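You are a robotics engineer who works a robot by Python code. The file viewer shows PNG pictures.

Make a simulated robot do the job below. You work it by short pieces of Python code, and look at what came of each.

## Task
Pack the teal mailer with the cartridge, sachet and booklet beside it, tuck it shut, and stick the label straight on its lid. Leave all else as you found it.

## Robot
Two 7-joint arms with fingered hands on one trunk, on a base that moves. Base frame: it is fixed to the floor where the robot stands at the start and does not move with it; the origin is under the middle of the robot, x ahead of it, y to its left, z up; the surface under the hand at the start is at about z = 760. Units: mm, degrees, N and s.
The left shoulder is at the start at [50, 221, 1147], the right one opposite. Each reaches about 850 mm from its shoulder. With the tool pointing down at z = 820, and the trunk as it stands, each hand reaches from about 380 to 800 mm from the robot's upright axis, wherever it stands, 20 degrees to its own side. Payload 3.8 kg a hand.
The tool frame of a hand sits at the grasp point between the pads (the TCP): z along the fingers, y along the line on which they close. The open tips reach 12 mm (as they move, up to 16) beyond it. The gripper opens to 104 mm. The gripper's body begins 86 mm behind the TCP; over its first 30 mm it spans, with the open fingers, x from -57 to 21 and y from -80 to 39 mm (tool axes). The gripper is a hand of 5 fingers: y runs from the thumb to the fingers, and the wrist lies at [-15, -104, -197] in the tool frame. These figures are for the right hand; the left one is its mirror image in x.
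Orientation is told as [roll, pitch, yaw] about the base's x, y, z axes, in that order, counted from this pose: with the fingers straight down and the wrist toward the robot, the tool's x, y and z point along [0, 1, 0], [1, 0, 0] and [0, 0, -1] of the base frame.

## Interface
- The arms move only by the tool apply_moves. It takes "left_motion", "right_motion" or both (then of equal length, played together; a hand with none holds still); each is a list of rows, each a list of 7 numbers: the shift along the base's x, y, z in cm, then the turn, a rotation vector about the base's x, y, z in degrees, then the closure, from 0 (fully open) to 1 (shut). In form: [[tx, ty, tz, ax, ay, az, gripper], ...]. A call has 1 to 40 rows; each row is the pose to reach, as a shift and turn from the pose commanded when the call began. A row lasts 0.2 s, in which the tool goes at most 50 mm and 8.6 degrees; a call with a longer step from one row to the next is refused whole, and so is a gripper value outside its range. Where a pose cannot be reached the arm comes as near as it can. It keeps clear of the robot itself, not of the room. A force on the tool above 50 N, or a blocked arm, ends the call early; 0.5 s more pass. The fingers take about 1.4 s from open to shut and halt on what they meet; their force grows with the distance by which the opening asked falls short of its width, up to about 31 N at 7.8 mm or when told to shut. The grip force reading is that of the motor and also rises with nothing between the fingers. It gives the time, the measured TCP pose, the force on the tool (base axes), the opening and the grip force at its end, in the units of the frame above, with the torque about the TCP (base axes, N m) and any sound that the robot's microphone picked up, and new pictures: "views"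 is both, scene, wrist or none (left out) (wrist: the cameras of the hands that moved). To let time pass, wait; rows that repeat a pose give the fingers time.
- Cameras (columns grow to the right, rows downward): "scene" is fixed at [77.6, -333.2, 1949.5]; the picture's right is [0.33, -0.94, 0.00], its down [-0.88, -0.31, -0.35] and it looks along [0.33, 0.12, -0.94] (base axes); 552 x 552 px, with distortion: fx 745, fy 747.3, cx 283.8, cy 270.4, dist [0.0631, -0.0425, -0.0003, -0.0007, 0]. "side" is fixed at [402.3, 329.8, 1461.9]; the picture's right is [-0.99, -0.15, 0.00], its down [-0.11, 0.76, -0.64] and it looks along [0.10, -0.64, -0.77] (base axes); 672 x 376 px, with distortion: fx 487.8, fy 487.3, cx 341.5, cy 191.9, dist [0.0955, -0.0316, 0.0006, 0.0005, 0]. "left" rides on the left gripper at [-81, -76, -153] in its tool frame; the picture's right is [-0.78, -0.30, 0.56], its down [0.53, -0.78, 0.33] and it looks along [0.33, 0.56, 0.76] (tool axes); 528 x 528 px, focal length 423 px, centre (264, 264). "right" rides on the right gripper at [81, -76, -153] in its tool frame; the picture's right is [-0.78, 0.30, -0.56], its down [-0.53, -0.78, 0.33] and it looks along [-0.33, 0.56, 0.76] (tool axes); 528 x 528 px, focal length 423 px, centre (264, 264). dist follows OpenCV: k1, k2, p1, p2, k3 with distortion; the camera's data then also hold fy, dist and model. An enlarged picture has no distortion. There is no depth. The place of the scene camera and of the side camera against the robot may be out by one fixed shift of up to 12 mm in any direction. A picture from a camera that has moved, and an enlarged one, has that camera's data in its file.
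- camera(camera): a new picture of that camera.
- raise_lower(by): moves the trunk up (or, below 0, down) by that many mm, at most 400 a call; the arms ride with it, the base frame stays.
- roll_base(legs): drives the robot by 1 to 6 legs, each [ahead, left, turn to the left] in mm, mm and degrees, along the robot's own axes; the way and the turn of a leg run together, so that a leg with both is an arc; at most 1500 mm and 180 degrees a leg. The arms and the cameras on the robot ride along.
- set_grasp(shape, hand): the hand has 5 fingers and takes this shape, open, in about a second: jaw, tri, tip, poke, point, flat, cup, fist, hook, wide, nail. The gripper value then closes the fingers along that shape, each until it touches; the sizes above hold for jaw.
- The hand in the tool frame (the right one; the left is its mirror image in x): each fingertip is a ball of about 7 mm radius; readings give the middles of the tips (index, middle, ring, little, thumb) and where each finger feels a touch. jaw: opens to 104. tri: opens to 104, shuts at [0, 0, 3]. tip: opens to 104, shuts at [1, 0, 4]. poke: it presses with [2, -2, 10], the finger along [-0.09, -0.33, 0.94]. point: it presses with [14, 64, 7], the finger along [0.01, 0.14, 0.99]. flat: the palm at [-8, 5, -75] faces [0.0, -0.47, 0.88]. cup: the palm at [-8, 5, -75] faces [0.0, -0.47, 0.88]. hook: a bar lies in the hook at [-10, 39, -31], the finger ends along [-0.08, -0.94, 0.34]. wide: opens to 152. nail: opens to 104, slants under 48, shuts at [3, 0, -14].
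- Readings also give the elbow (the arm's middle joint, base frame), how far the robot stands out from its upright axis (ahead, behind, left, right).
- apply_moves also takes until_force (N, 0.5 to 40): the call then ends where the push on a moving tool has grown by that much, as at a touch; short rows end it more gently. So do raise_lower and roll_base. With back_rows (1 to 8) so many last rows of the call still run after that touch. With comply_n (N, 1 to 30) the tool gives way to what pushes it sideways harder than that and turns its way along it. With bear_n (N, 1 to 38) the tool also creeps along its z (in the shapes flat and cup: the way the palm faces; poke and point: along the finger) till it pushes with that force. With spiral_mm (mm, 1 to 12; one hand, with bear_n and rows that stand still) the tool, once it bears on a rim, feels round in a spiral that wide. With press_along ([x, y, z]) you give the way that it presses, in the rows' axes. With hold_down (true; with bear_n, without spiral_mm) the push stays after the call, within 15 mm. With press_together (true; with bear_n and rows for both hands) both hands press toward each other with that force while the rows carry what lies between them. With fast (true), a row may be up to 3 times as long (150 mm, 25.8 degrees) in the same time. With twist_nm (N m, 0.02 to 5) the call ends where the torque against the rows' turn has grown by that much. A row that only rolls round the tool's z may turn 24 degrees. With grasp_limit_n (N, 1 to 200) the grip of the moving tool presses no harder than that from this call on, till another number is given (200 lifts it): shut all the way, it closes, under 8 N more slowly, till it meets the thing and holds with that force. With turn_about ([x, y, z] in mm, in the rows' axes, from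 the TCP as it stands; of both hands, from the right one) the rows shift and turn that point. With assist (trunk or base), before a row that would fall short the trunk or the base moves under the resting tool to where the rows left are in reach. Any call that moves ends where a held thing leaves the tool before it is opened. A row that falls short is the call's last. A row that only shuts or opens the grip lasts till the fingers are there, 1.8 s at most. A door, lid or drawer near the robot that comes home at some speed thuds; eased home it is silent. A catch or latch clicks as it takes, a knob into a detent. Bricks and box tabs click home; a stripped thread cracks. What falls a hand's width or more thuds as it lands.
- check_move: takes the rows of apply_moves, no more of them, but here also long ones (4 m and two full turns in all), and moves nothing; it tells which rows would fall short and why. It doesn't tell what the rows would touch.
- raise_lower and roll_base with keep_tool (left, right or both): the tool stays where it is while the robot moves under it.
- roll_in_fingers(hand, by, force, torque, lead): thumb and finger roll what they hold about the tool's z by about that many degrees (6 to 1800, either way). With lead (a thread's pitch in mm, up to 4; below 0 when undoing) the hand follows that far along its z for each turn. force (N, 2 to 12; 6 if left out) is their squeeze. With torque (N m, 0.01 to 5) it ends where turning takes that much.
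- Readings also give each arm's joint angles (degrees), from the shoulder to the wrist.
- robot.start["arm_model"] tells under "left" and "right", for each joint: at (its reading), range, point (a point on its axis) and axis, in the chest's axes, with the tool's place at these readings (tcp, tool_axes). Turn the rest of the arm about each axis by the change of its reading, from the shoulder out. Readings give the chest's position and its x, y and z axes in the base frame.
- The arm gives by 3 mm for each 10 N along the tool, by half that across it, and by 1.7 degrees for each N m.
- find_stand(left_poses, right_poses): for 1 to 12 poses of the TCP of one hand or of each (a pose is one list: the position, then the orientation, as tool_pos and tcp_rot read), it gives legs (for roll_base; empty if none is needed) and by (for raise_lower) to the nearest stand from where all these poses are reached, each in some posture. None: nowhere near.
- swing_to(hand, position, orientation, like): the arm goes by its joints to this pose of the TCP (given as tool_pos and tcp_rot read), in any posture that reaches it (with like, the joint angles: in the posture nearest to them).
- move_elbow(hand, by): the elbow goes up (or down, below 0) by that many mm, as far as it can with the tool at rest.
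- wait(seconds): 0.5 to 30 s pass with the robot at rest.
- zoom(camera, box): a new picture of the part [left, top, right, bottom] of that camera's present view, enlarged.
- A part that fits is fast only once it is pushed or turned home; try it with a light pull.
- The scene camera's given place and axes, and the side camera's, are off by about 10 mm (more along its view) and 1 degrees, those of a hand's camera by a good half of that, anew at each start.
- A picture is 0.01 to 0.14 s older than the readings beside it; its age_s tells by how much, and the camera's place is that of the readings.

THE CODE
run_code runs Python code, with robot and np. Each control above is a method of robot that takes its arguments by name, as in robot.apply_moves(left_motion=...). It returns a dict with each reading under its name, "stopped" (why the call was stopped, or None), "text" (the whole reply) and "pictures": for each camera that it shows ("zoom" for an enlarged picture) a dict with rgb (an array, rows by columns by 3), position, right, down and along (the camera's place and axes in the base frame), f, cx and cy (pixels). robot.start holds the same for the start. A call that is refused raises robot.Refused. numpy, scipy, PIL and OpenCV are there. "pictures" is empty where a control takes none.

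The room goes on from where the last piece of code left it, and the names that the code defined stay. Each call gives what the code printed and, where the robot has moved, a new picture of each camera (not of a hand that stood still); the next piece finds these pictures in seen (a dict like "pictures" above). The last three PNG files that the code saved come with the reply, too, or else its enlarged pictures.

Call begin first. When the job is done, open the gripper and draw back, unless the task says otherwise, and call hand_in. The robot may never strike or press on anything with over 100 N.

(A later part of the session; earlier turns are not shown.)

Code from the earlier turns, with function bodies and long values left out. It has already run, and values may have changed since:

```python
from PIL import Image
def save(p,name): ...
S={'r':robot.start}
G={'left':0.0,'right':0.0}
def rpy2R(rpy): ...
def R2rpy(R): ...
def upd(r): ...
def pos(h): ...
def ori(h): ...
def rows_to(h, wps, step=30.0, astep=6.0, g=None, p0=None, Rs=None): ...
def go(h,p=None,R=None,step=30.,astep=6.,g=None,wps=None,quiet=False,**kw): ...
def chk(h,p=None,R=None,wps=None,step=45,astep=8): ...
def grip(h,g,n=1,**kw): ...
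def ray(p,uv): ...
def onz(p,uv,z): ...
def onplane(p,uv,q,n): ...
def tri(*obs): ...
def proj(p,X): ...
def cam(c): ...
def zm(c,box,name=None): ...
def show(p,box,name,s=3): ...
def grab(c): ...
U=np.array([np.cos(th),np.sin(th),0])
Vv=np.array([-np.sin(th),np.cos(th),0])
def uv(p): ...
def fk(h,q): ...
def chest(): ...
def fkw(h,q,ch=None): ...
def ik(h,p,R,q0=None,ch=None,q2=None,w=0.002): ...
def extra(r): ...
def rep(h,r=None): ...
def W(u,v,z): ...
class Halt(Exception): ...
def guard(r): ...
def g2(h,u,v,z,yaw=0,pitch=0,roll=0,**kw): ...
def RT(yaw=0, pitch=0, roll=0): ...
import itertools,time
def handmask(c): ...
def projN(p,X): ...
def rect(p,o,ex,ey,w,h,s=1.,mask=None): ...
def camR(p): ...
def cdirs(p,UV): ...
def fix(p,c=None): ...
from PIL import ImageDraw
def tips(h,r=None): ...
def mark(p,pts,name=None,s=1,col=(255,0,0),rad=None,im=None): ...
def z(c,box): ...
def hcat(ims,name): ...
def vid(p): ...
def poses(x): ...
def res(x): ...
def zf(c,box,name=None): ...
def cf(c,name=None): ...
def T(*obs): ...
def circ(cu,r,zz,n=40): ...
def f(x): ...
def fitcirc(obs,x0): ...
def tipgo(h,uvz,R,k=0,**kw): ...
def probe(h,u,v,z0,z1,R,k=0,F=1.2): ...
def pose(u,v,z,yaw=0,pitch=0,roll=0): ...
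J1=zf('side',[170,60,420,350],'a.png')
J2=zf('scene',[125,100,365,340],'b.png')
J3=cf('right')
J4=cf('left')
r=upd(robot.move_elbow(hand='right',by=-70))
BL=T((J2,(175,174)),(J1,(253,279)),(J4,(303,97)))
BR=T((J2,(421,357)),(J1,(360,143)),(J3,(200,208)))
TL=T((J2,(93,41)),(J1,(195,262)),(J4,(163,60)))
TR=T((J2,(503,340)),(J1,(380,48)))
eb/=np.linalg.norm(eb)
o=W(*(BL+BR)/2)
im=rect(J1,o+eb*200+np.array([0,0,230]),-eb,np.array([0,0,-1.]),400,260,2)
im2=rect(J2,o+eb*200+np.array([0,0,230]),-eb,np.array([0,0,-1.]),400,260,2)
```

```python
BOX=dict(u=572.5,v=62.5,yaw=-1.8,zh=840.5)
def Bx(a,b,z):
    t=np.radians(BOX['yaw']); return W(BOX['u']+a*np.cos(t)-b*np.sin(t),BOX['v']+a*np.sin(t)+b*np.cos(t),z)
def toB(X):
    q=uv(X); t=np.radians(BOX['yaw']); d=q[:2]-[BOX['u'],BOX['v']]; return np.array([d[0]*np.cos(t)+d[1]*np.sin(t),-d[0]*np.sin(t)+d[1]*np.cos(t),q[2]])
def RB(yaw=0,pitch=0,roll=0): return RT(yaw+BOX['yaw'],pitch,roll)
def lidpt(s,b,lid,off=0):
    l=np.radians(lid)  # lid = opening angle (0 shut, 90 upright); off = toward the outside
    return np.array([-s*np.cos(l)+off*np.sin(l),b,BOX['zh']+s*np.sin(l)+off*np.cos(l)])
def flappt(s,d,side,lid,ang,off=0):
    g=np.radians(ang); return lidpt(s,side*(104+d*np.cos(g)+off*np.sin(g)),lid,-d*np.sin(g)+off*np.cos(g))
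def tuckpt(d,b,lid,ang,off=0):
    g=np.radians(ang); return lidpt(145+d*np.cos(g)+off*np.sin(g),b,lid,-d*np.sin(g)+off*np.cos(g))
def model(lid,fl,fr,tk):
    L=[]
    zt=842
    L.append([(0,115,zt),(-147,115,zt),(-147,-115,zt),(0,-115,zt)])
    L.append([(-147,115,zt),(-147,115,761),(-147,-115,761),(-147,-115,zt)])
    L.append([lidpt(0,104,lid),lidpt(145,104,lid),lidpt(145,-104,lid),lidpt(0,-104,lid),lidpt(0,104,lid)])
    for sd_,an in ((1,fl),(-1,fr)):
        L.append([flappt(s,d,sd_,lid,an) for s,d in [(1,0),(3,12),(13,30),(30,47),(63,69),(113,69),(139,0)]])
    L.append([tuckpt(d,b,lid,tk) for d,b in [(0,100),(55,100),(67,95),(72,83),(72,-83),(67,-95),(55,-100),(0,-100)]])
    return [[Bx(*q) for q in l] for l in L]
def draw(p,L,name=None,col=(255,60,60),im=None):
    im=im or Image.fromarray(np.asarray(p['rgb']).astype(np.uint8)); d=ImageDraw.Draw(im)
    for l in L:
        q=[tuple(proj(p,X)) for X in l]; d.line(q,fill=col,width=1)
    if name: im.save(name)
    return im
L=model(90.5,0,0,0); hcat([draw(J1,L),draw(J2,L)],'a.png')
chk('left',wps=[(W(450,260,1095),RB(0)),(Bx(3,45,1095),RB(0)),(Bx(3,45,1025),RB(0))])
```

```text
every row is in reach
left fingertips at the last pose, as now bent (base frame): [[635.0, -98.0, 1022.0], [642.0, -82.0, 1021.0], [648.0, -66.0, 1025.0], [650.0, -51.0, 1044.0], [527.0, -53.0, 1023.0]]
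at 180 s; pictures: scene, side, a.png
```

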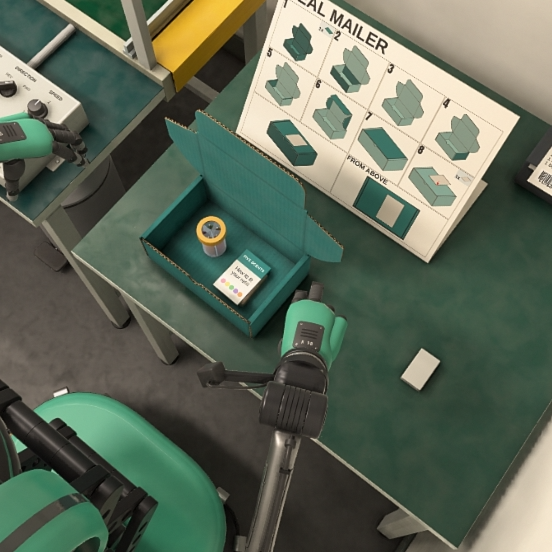

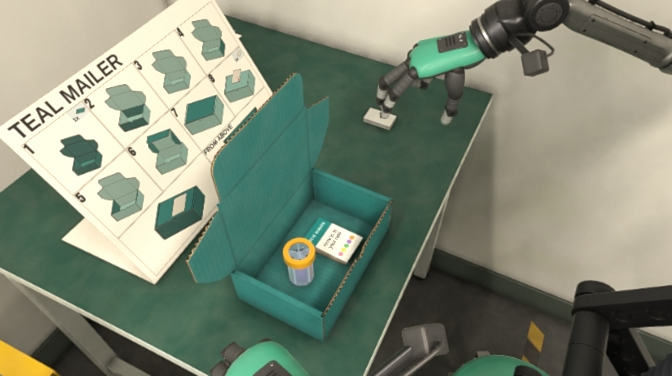

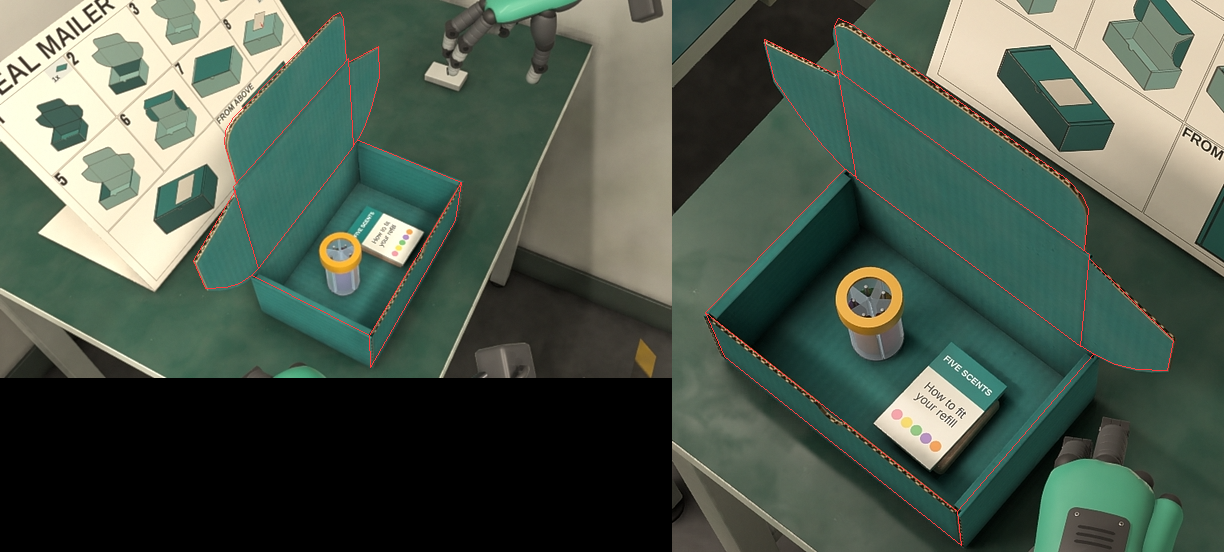

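```python
guard(go('right',W(450,-200,960),RT(10)))
r=upd(robot.set_grasp(shape='point',hand='right')); G['right']=0.0; print(r['right_fingertips'])
guard(go('left',wps=[(W(470,280,1095),RB(0)),(Bx(1.5,45,1095),RB(0))],g=0.4))
print(S['r']['left_joint angles'],S['r']['left_fingertips'])
zf('side',[300,0,560,150],'a.png')
```

```text
right uvz [ 450.3 -200.6  961.9] rot [0.1, 0.3, -7.4] F [ 0.7 -0.4  0.7] T [0.04, 0.0, -0.02] op 85.4 gf 0.0 elb [  60. -321. 1033.] t 181.1
[[14.6, 67.2, -1.5], [-9.6, -7.8, -55.1], [-25.0, -11.4, -56.7], [-36.7, -10.6, -61.5], [19.2, 32.5, -28.1]]
left uvz [ 575.3  106.2 1098.3] rot [0.0, 0.1, -19.4] F [-0.   0.7 -0.9] T [-0.04, 0.0, -0.04] op 64.3 gf 0.0 elb [ 288.  362. 1154.] t 186.2
[66.2, 16.6, -51.0, 89.8, 31.5, -94.3, 47.2] [[-6.2, 39.3, 4.3], [10.9, 39.0, 4.5], [27.5, 39.2, 0.2], [42.8, 41.0, -12.0], [-0.4, -39.0, 3.2]]
at 186 s; pictures: scene, right, left, side, a.png
```

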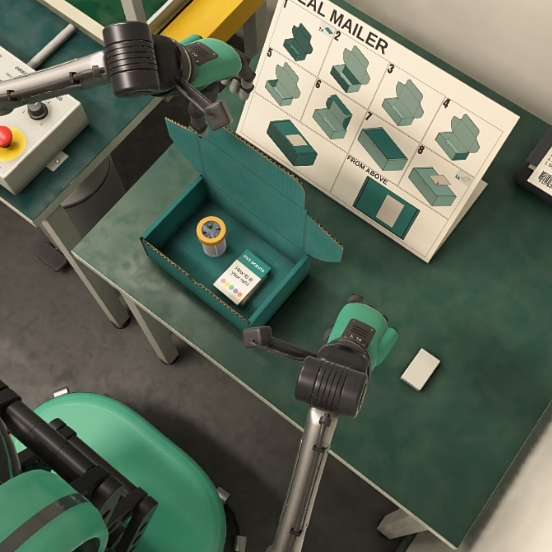

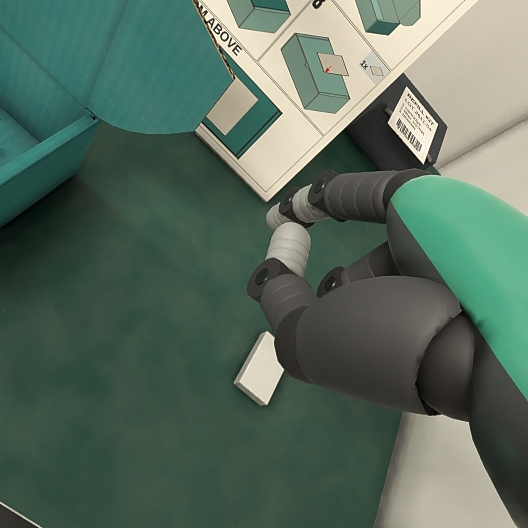

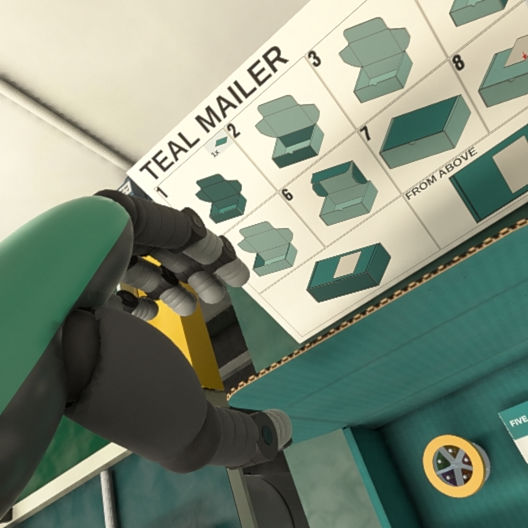

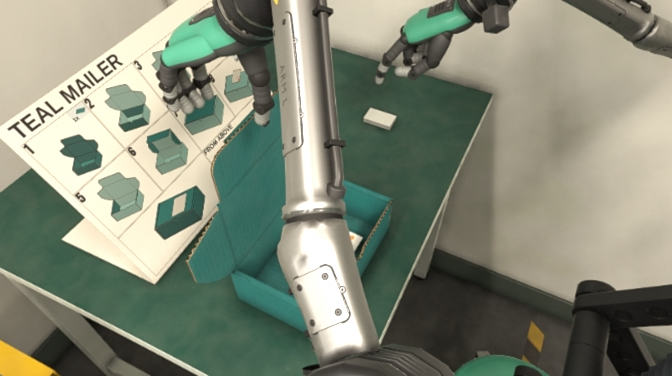

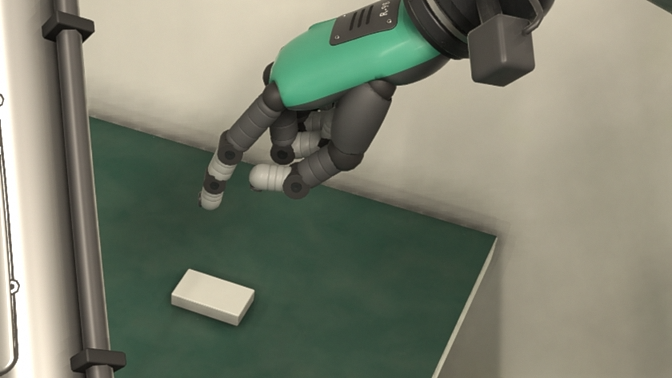

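```python
guard(go('left',Bx(2,45,1026),RB(0),step=12))
r=grip('left',1.0,grasp_limit_n=25); print(r['left_fingertips'],r.get('left_touch'))
r=upd(robot.set_grasp(shape='poke',hand='right')); G['right']=0.0
TIP=np.array(r['right_fingertips'][0]); print(TIP)
def tgo(h,pts,Rs,tip=None,**kw):
    tip=np.array(S['r'][h+'_fingertips'][0]) if tip is None else tip
    if not isinstance(Rs,list): Rs=[Rs]*len(pts)
    return go(h,wps=[(Bx(*p)-R@tip,R) for p,R in zip(pts,Rs)],**kw)
guard(tgo('right',[(-60,-240,1000),(22,-170,1000)],RB(0)))
guard(tgo('right',[(22,-158,934)],RB(0),step=12))
```

```text
left uvz [ 576.2  107.5 1023.3] rot [0.0, 0.0, -19.3] F [0.  0.  0.4] T [0.0, 0.01, -0.03] op 64.3 gf 0.0 elb [ 272.  370. 1120.] t 188.0
left uvz [ 576.   107.6 1023.3] rot [0.1, 0.0, -19.4] F [ 0.3 -0.1 -0.3] T [0.05, 0.0, -0.13] op 0.1 gf 25.4 elb [ 272.  372. 1119.] t 190.5
[[-6.1, 2.7, 4.4], [11.6, 4.2, 3.6], [28.1, 3.2, 1.4], [42.8, 3.3, -11.7], [0.9, -10.2, 3.2]] [[-6.3, -1.5, 4.4], [10.3, -1.9, 2.3], [27.7, -1.5, 2.1], [43.5, -2.1, -12.6], [0.3, -5.2, 3.2]]
[1.  6.3 5.4]
right uvz [ 585.3 -109.  1003.8] rot [-0.1, 0.4, -19.6] F [ 0.1 -0.2  0.5] T [-0.04, 0.02, 0.02] op 0.0 gf 0.1 elb [ 210. -234. 1061.] t 194.0
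right uvz [586.4 -96.9 936.6] rot [0.0, -0.5, -19.3] F [-0.1 -0.4 -0.4] T [0.01, -0.03, -0.02] op 0.0 gf 0.1 elb [ 188. -229. 1037.] t 195.7
at 196 s; pictures: scene, right, left, side
```

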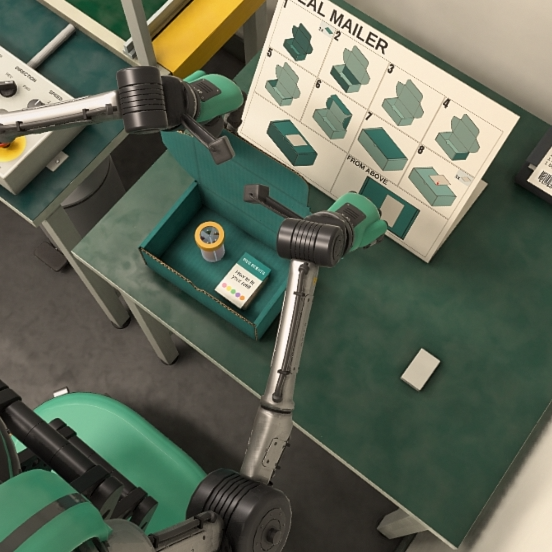

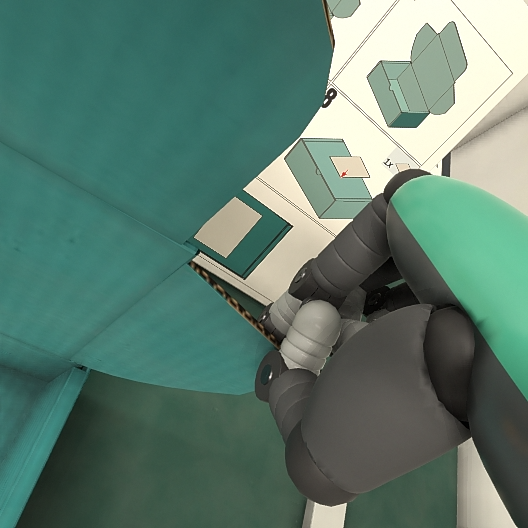

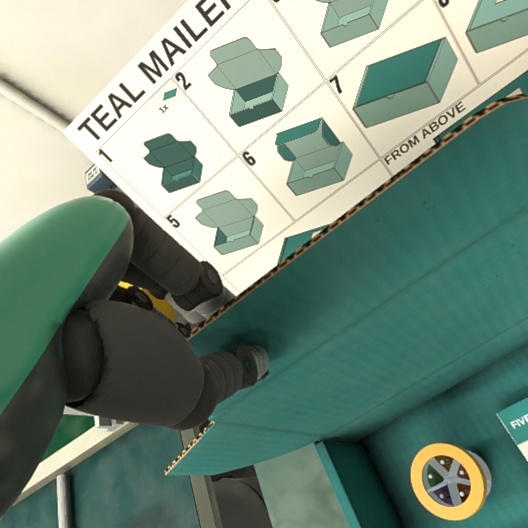

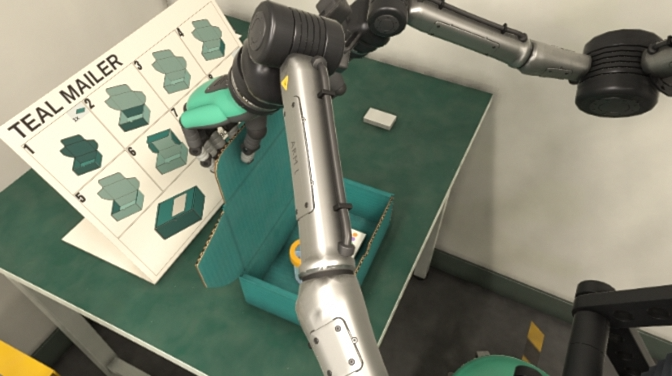

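```python
K1=zf('scene',[125,140,345,360],'a.png'); K2=cf('right'); K3=cf('left'); K4=cf('side')
```

```text
at 196 s; pictures: a.png
```

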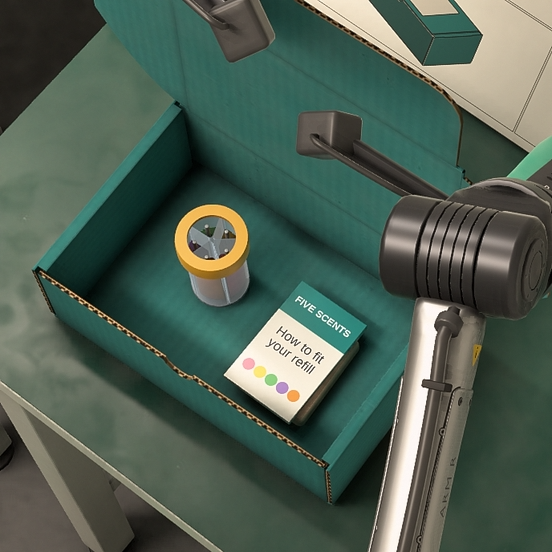

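```python
def fitbox(p,fl,fr,zz=840.3):
    a=uv(onz(p,fl,zz)); b=uv(onz(p,fr,zz)); d=a-b; yaw=np.degrees(np.arctan2(d[1],d[0]))-90; m=(a+b)/2; t=np.radians(yaw)
    return dict(u=float(m[0]+147*np.cos(t)),v=float(m[1]+147*np.sin(t)),yaw=float(yaw),zh=840.5),np.linalg.norm(d)
print(fitbox(J2,(35,316),(287,513)))
b,w=fitbox(K1,(36,270),(327,468)); print(b,w); BOX.update(b)
L=model(90.5,0,0,0); hcat([draw(K1,L),draw(K2,L)],'a.png'); hcat([draw(K3,L),draw(K4,L)],'b.png'); print(toB(tips('right')[0]),[toB(t) for t in tips('left')])
```

```text
({'u': 572.2259165350968, 'v': 61.91086681159288, 'yaw': -1.5179851721282205, 'zh': 840.5}, np.float64(229.4739697754967))
{'u': 565.5518728351468, 'v': 61.474944717388325, 'yaw': 2.2589771749993446, 'zh': 840.5} 229.19024419935533
[  13.58 -155.94  934.79] [array([  14.62,   39.43, 1018.91]), array([  15.81,   55.78, 1019.68]), array([  16.68,   73.17, 1024.05]), array([  17.55,   87.57, 1035.02]), array([   3.78,   46.03, 1020.62])]
at 196 s; pictures: a.png, b.png
```

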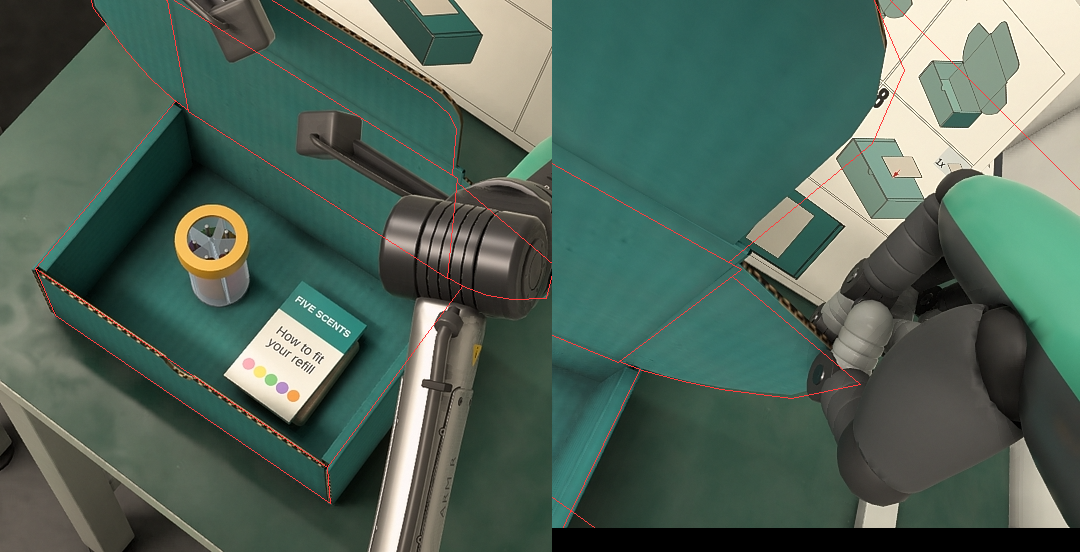

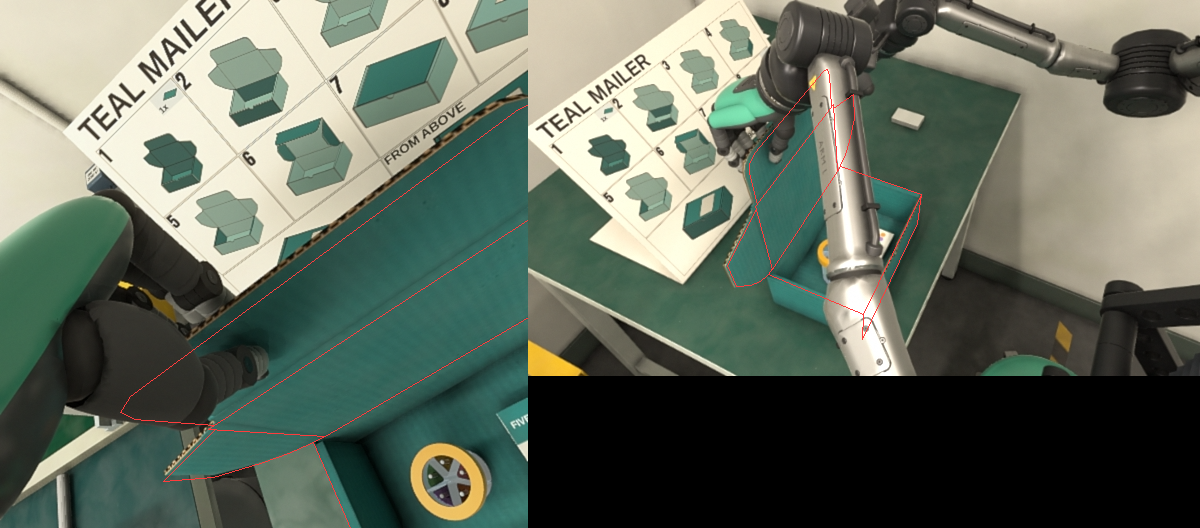

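```python
def mf(t=0.6):
    r=upd(robot.wait(seconds=t)); print('  meanF L',uv(r['left_mean force']).round(2),r['left_torque'],'R',uv(r['right_mean force']).round(2),r['right_torque']); return r
mf()
def arc(h,side,a0,a1,lid,s=93,d=52,R=None,da=5,**kw):
    n=int(np.ceil(abs(a1-a0)/da)); pts=[flappt(s,d,side,lid,a,8.5) for a in np.linspace(a0,a1,n+1)[1:]]
    return tgo(h,pts,R if R is not None else RB(0),**kw)
r=arc('right',-1,0,45,92.5); print(r.get('right_touch'),toB(tips('right')[0])); mf()
```

```text
meanF L [-0.    0.11  0.36] [-0.04, 0.02, -0.08] R [ 0.05  0.17 -0.05] [0.02, -0.03, -0.01]
right uvz [543.2 -89.1 939.5] rot [0.0, 0.3, -15.7] F [ 0.4 -1.9 -0.1] T [-0.03, -0.04, 0.0] op 0.0 gf 0.1 elb [ 160. -243. 1029.] t 198.6
[[4.3, -2.2, 4.6], None, None, None, None] [ -25.4  -147.53  935.08]
  meanF L [-1.58  0.99 -0.07] [0.0, 0.04, -0.29] R [ 1.64 -1.37 -0.24] [0.0, -0.02, 0.04]
at 199 s; pictures: scene, right, side
```

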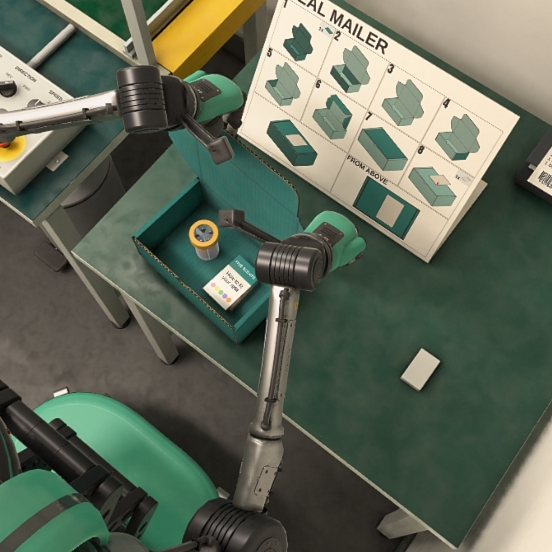

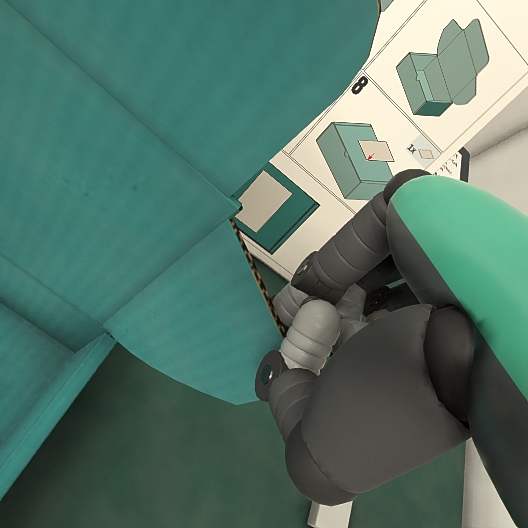

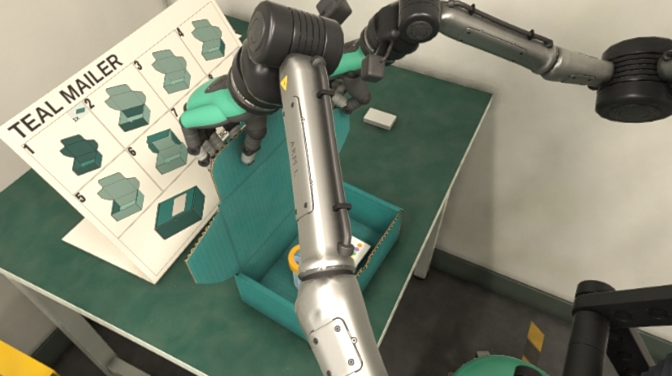

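```python
from scipy.optimize import minimize
from scipy.ndimage import gaussian_filter,map_coordinates
def BxN(P,b):
    t=np.radians(b[2]); u=b[0]+P[:,0]*np.cos(t)-P[:,1]*np.sin(t); v=b[1]+P[:,0]*np.sin(t)+P[:,1]*np.cos(t)
    return u[:,None]*U+v[:,None]*Vv+P[:,2:]*np.array([0,0,1.])
SP=np.array([(a,b,840.3) for a in np.arange(-151,-142.9,1.) for b in np.arange(-120,120.1,1.5)]+
            [(a,s*b,841.5) for a in np.arange(-142,-95,3.) for b in np.arange(103,120,1.5) for s in (1,-1)]+
            [(-147+da,s*115+db,zz) for zz in np.arange(765,838,3.) for da in (-2,0,2) for db in (-2,0,2) for s in (1,-1)])
def samp(p,im,b):
    q=projN(p,BxN(SP,b)); return np.stack([map_coordinates(im[...,c],[q[:,1],q[:,0]],order=1,mode='nearest') for c in range(3)],1)
REF=(J2,(572.2,61.9,-1.52))
def track(p=None,upd_=True,rng=1):
    p=p or zf('scene',[115,110,355,350+10])
    best=np.array([BOX['u'],BOX['v'],BOX['yaw']])
    for sg,grid in ((4,True),(2,False),(1,False)):
        A=gaussian_filter(np.asarray(REF[0]['rgb'],float),(sg,sg,0)); B=gaussian_filter(np.asarray(p['rgb'],float),(sg,sg,0)); ref=samp(REF[0],A,REF[1])
        cost=lambda b: np.mean(np.minimum(np.abs(samp(p,B,b)-ref).sum(1),70))
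        def fromfront(x): t=np.radians(x[2]); return np.array([x[0]+147*np.cos(t),x[1]+147*np.sin(t),x[2]])
        t=np.radians(best[2]); x0=np.array([best[0]-147*np.cos(t),best[1]-147*np.sin(t),best[2]])
        if grid:
            c=[(cost(fromfront(x0+[du,dv,dy])),du,dv,dy) for du in np.arange(-24,25,4)*rng for dv in np.arange(-30,31,6)*rng for dy in np.arange(-10,10.1,2)*rng]
            x0=x0+np.array(min(c)[1:])
        s=minimize(lambda x:cost(fromfront(x)),x0,method='Nelder-Mead',options=dict(initial_simplex=np.vstack([x0,x0+np.diag([sg,sg,sg/2])]),xatol=.05,fatol=.01))
        best=fromfront(s.x)
    print('box',best.round(1),'cost',round(s.fun,1))
    if upd_: BOX.update(u=float(best[0]),v=float(best[1]),yaw=float(best[2]))
    return p
t0=time.time(); p=track(); print(time.time()-t0)
q=cf('right')
L=model(95,0,35,-3); hcat([draw(p,L),draw(q,L)],'a.png'); print(toB(tips('right')[0]),[toB(t) for t in tips('left')])
```

```text
box [557.3  63.2  -5.5] cost 19.2
3.6010255813598633
[   1.42 -151.08  936.5 ] [array([  16.11,   38.23, 1019.59]), array([  16.48,   56.68, 1020.89]), array([  16.42,   74.2 , 1023.89]), array([  16.32,   89.12, 1035.28]), array([   4.11,   46.87, 1020.33])]
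at 199 s; pictures: a.png
```

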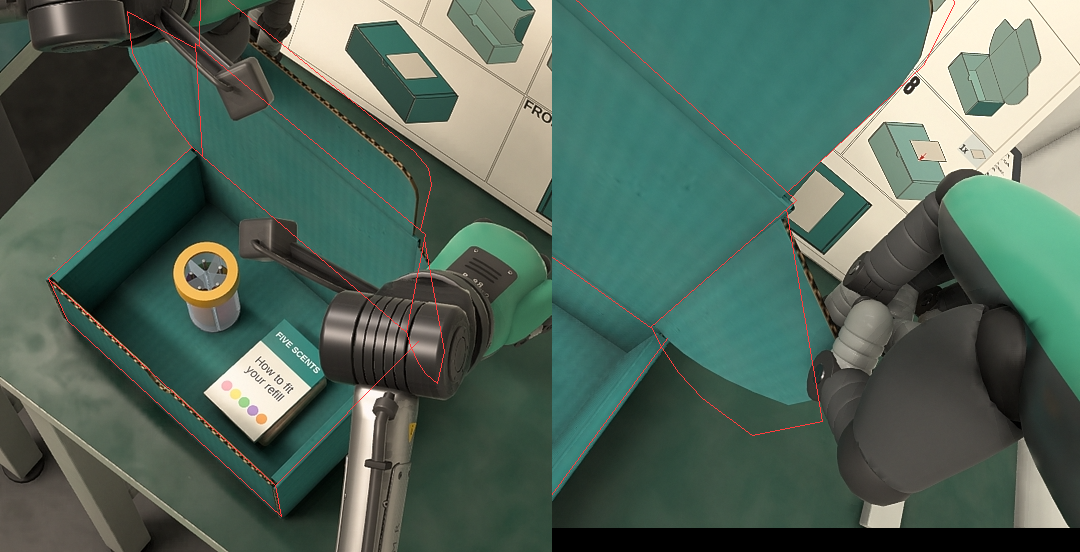

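```python
def flapang(h,side,lid):
    t=toB(tips(h)[0]); l=np.radians(lid); s=-t[0]*np.cos(l)+(t[2]-BOX['zh'])*np.sin(l); o=t[0]*np.sin(l)+(t[2]-BOX['zh'])*np.cos(l)
    x=side*t[1]-104; r=np.hypot(x,o); a=np.degrees(np.arctan2(-o,x)+np.arcsin(8.5/r)); print('flap ang %.0f r %.0f s %.0f'%(a,r,s)); return a
a=flapang('right',-1,94)
r=arc('right',-1,a,55,94,R=RT(0)); print(r.get('right_touch')); mf()
p=track(rng=.6); a=flapang('right',-1,94); q=cf('right')
L=model(94,0,a,0); hcat([draw(p,L),draw(q,L)],'a.png')
```

```text
flap ang 17 r 47 s 96
right uvz [512.2 -77.9 938. ] rot [0.3, -0.2, -17.2] F [ 1.5 -2.  -1.3] T [0.04, 0.02, -0.03] op 0.0 gf 0.0 elb [ 140. -248. 1019.] t 201.3
[[6.6, -4.9, 2.7], None, None, None, None]
  meanF L [-1.2   2.01 -0.02] [0.06, 0.11, -0.32] R [ 1.54 -2.34  0.18] [0.01, -0.02, 0.04]
box [554.   64.8  -9.2] cost 27.2
flap ang 41 r 48 s 93
at 202 s; pictures: scene, right, side, a.png
```

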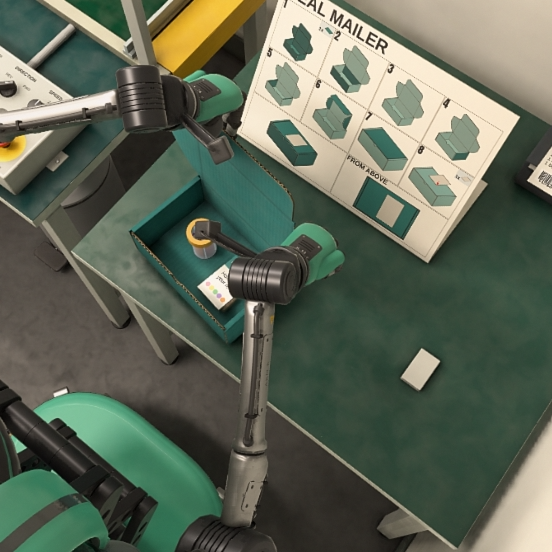

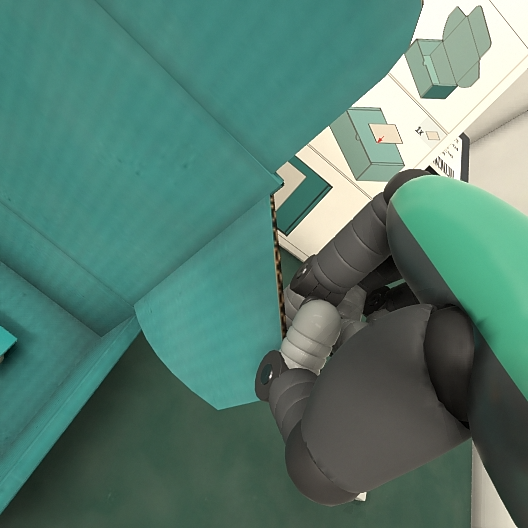

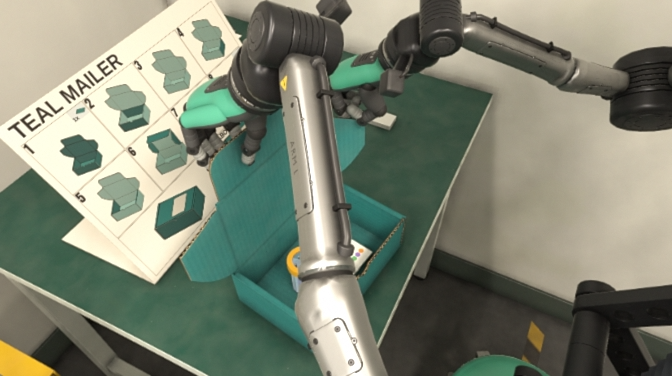

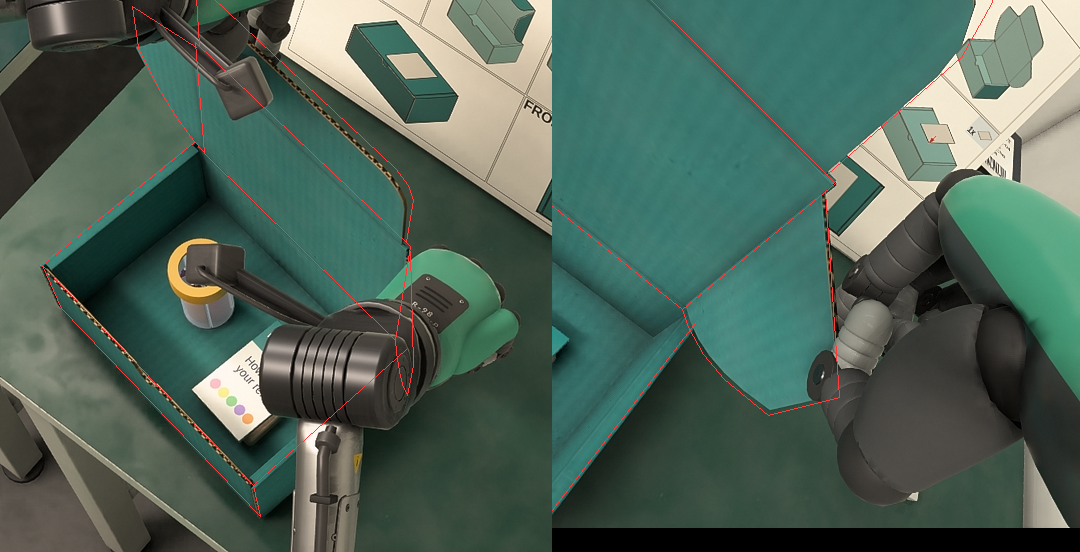

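```python
r=arc('right',-1,a,88,94,R=RT(-5)); print(r.get('right_touch')); mf()
p=track(rng=.6); a=flapang('right',-1,94)
r=arc('right',-1,a,120,94,R=RT(-5),d=54); print(r.get('right_touch')); mf()
p=track(rng=.6); a=flapang('right',-1,94); q=cf('right')
L=model(94,0,a,0); hcat([draw(p,L),draw(q,L)],'a.png')
```

```text
right uvz [489.9 -41.6 940.5] rot [-0.3, -0.1, -22.8] F [-0.  -2.8  1.7] T [0.05, -0.05, -0.03] op 0.0 gf 0.1 elb [ 139. -219. 1010.] t 204.4
[[10.6, 8.8, -23.1], None, None, None, None]
  meanF L [-1.24  2.07  0.06] [-0.01, 0.11, -0.28] R [ 0.13 -2.22  1.74] [0.09, -0.03, 0.03]
box [554.1  71.2  -4.3] cost 49.2
flap ang 87 r 60 s 92
right uvz [499.  -10.1 940.1] rot [0.2, 0.2, -22.8] F [-1.1 -2.   1.3] T [0.0, -0.05, 0.01] op 0.0 gf 0.0 elb [ 154. -198. 1010.] t 206.9
[[10.6, 12.8, -21.0], None, None, None, None]
  meanF L [-0.51  1.39  0.05] [-0.02, 0.09, -0.17] R [-0.6  -1.14  0.97] [0.05, -0.02, -0.01]
box [549.3  69.4   0.8] cost 46.6
flap ang 123 r 63 s 92
at 207 s; pictures: scene, right, side, a.png
```

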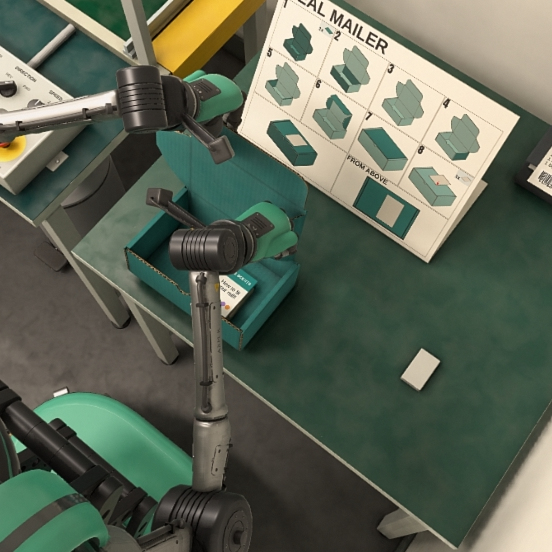

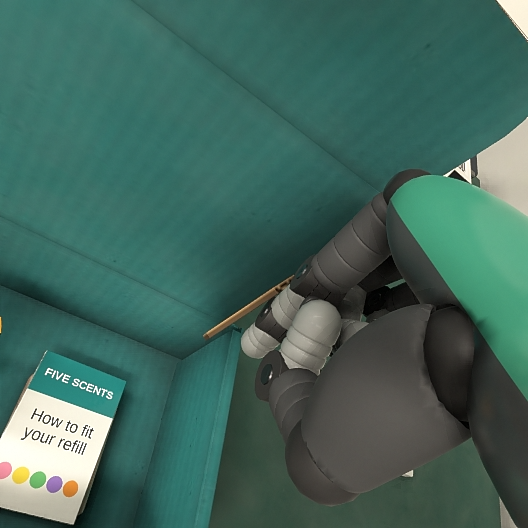

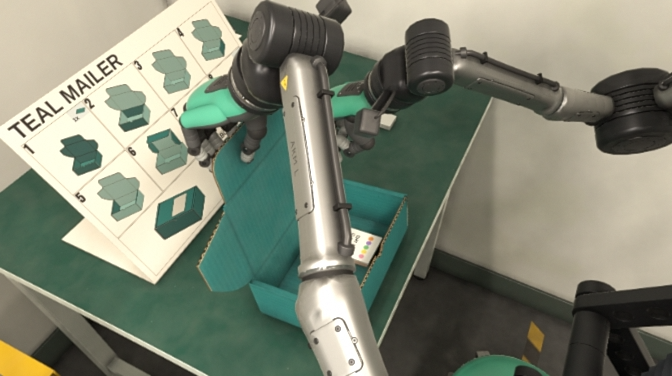

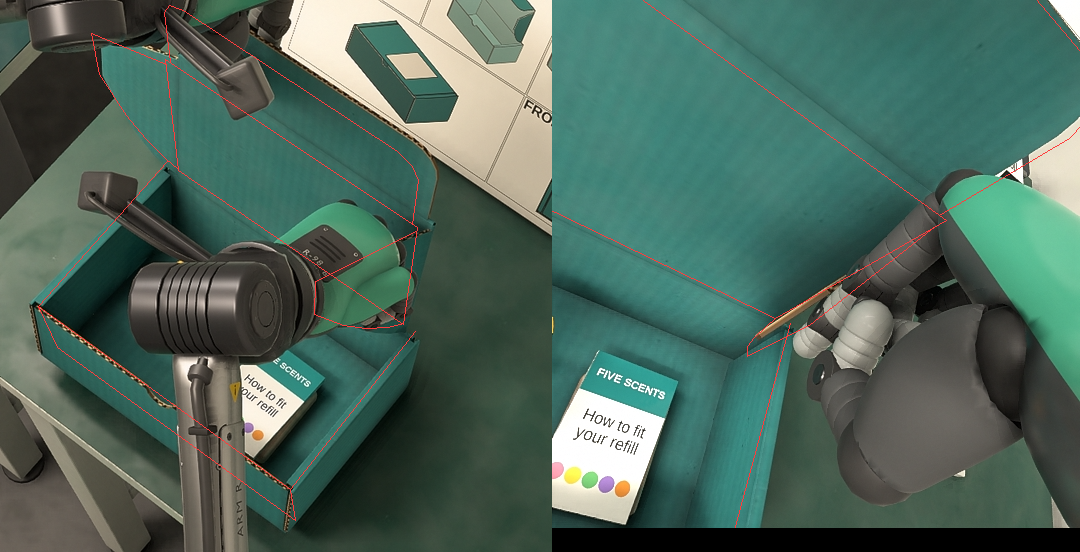

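```python
r=arc('right',-1,a,70,96,R=RT(-5),d=58); print(r.get('right_touch')); mf()
guard(go('right',pos('right')+W(-20,-60,30),RT(5)))
mf()
p=zf('scene',[115,110,355,360],'a.png'); q=cf('right'); print(S['r']['left_fingertips'],S['r']['left_touch'])
```

```text
right uvz [509.4 -64.4 943.3] rot [-0.2, -0.3, -22.2] F [ 0.3  0.1 -0.4] T [-0.02, 0.0, 0.0] op 0.0 gf 0.0 elb [ 144. -233. 1013.] t 209.9
None
  meanF L [-0.11  1.31  1.5 ] [0.01, 0.02, -0.14] R [-0.16  0.22 -0.48] [-0.01, 0.0, -0.01]
right uvz [ 490.3 -125.6  973.9] rot [0.4, 0.0, -12.6] F [ 0.3 -0.4  0. ] T [-0.02, 0.01, 0.01] op 0.0 gf 0.0 elb [ 123. -278. 1025.] t 211.6
  meanF L [-0.74  0.99  0.92] [0.01, 0.07, -0.13] R [-0.13 -0.17  0.3 ] [0.04, -0.01, -0.01]
[[-6.0, 3.7, 4.7], [9.8, 3.5, 3.3], [27.2, 1.8, -1.0], [41.2, 1.0, -12.9], [-1.2, -8.3, 2.4]] [[-8.0, 1.0, 4.3], [9.0, -2.6, 1.7], [26.1, -2.6, -0.5], [41.1, -2.6, -12.7], [0.1, -4.1, 3.6]]
at 212 s; pictures: scene, right, side, a.png
```

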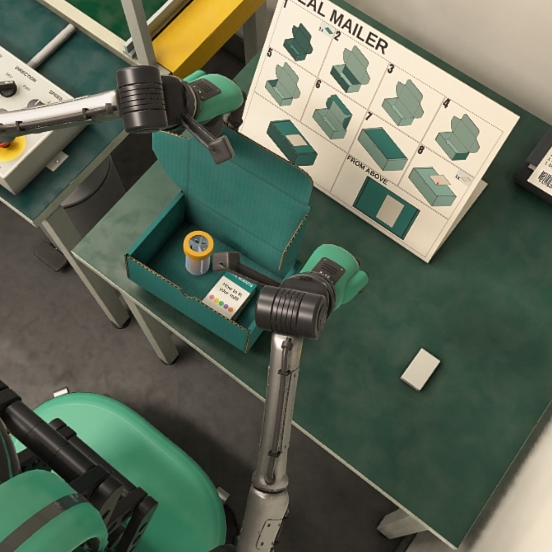

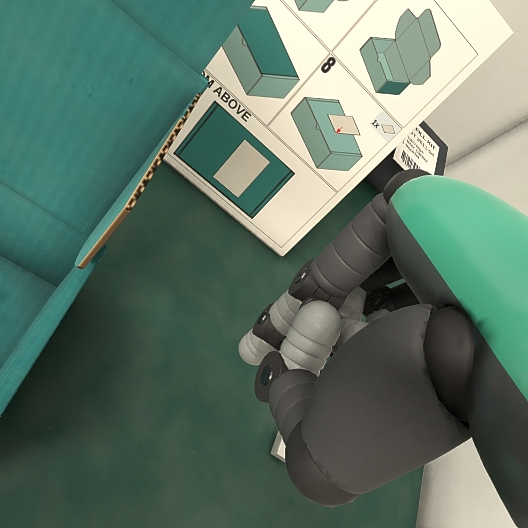

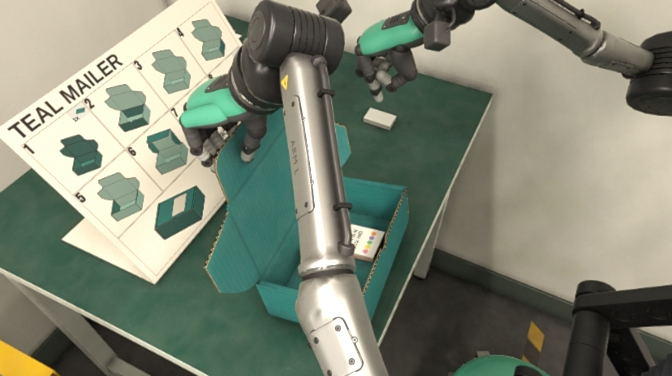

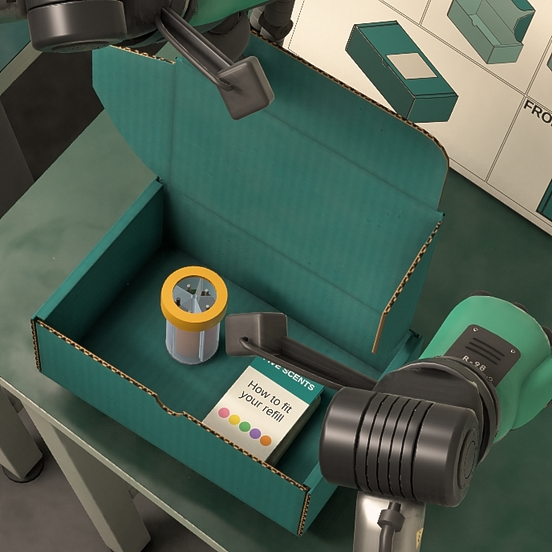

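```python
sd_=zf('side',[190,120,450,350],'a.png'); lf=cf('left','b.png')
```

```text
at 212 s; pictures: a.png, b.png
```

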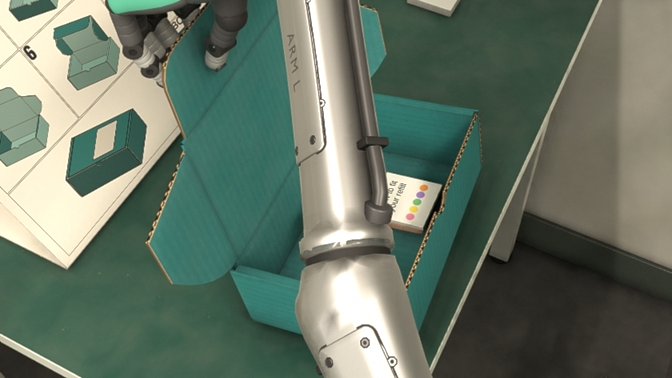

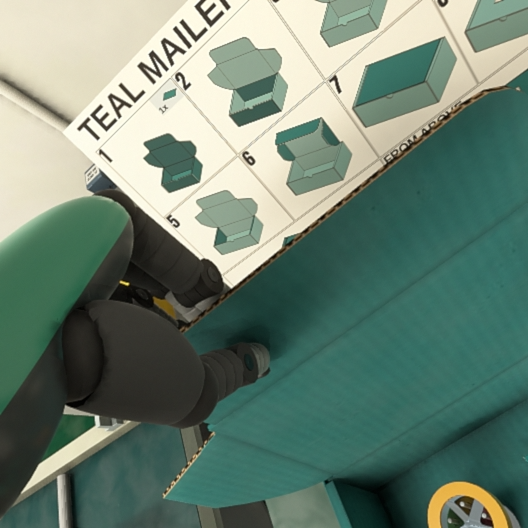

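```python
print('FRtop');T((p,(308,489)),(sd_,(477,112)))
print('BLtop');T((p,(159,181)),(sd_,(233,271)),(lf,(328,481)))
print('flapL low');T((p,(92,84)),(sd_,(171,284)))
print('flapL tip');T((sd_,(147,242)),(lf,(165,495)))
print('FRbottom');T((p,(303,533)),(sd_,(481,165)))
print('BLbottom',uv(onplane(sd_,(252,319),W(0,180,0),Vv)))
print('FLtop',[uv(onz(p,(36,319),zz)) for zz in (840,850,860)],'FLbot',[uv(onz(p,(41,371),zz)) for zz in (761,771,781)])
```

```text
FRtop
[406.  -61.8 865.6] [0.4, 0.4]
BLtop
[532.3 178.8 840.8] [0.7, 0.7, 1.1]
flapL low
[539.4 237.8 910.3] [0.5, 0.5]
flapL tip
[552.6 234.4 955.3] [0.3, 0.3]
FRbottom
[393.4 -62.9 787.5] [1.5, 1.5]
BLbottom [520.89 180.   762.63]
FLtop [array([392.93, 178.32, 840.  ]), array([390.98, 174.11, 850.  ]), array([389.02, 169.9 , 860.  ])] FLbot [array([378.49, 180.01, 761.  ]), array([376.79, 176.07, 771.  ]), array([375.09, 172.12, 781.  ])]
at 212 s; pictures: none, as the robot has not moved
```

```python
p0=pos('left')
guard(go('left',wps=[(p0+W(-22,0,4),None),(p0+W(-42,0,5),None)],step=4)); mf()
p=track(rng=1.3); sd_=zf('side',[190,120,450,350]); lf=cf('left')
L=model(92,0,92,0); hcat([draw(p,L),draw(sd_,L)],'a.png')
```

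```text
left uvz [ 533.5  108.6 1027. ] rot [0.0, -0.1, -19.4] F [ 0.3  0.9 -0.4] T [-0.05, -0.01, -0.03] op 0.1 gf 24.6 elb [ 258.  383. 1109.] t 214.9
  meanF L [0.56 0.76 0.04] [-0.04, -0.03, 0.01] R [-0.58 -0.02  0.1 ] [0.01, -0.03, 0.0]
box [530.3  65.9   4.5] cost 23.9
at 216 s; pictures: scene, left, side, a.png
```

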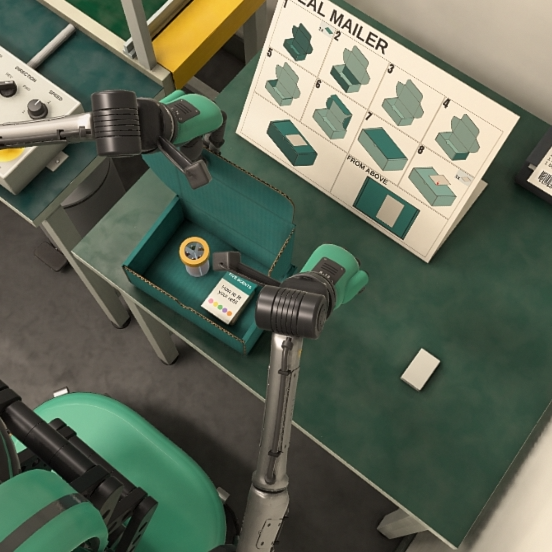

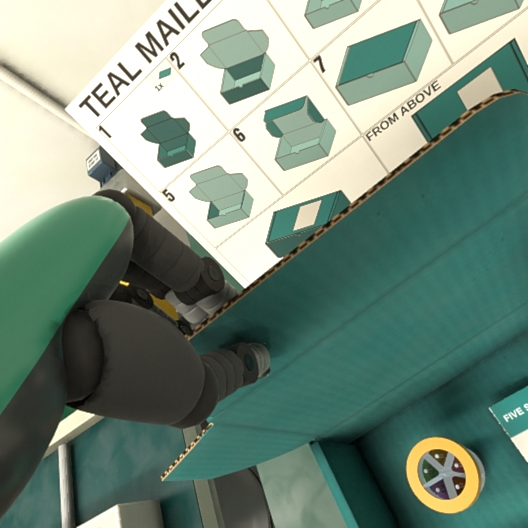

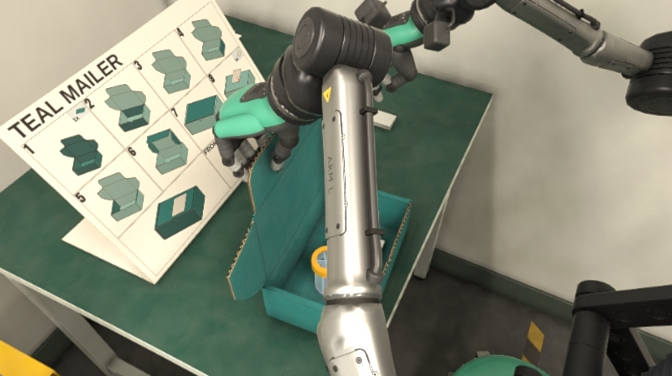

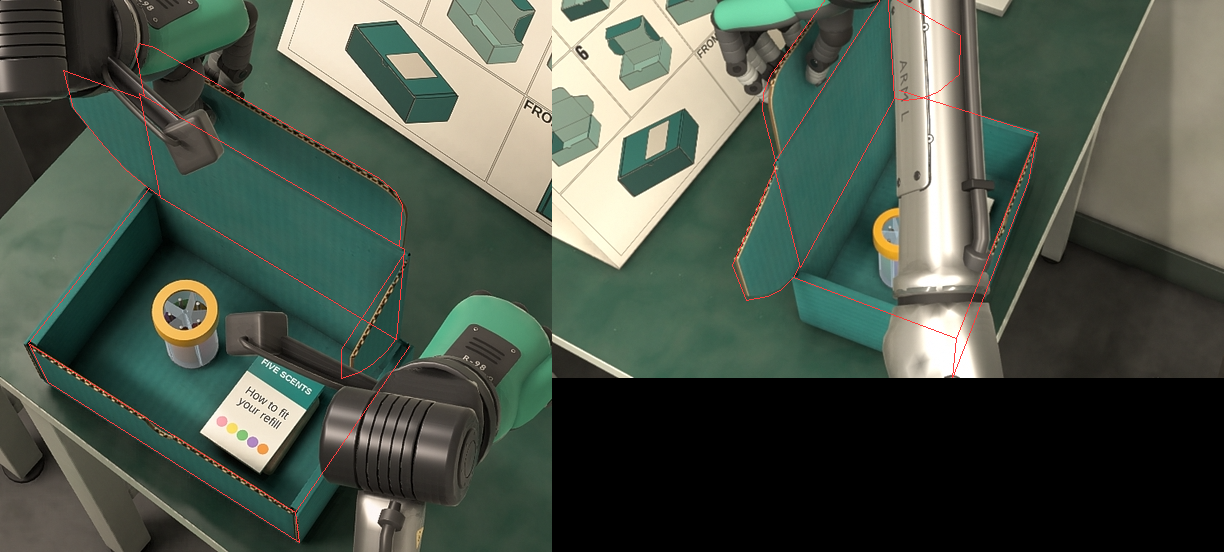

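```python
r=grip('left',0.7)
p=track(rng=.4); lf=cf('left'); sd_=cf('side')
L=model(91,0,83,0); hcat([draw(p,L),draw(lf,L)],'a.png')
print([toB(t) for t in tips('left')])
```

```text
left uvz [ 533.7  108.2 1027.2] rot [0.0, 0.0, -19.4] F [0.2 0.3 0.2] T [-0.02, 0.02, 0.02] op 30.6 gf 0.1 elb [ 258.  383. 1109.] t 217.0
box [535.8  60.9   1.9] cost 18.7
[array([  22.42,   39.98, 1022.8 ]), array([  22.4 ,   56.82, 1023.2 ]), array([  24.24,   72.83, 1027.1 ]), array([  25.86,   88.76, 1039.3 ]), array([ -25.18,   49.26, 1024.8 ])]
at 217 s; pictures: scene, left, side, a.png
```

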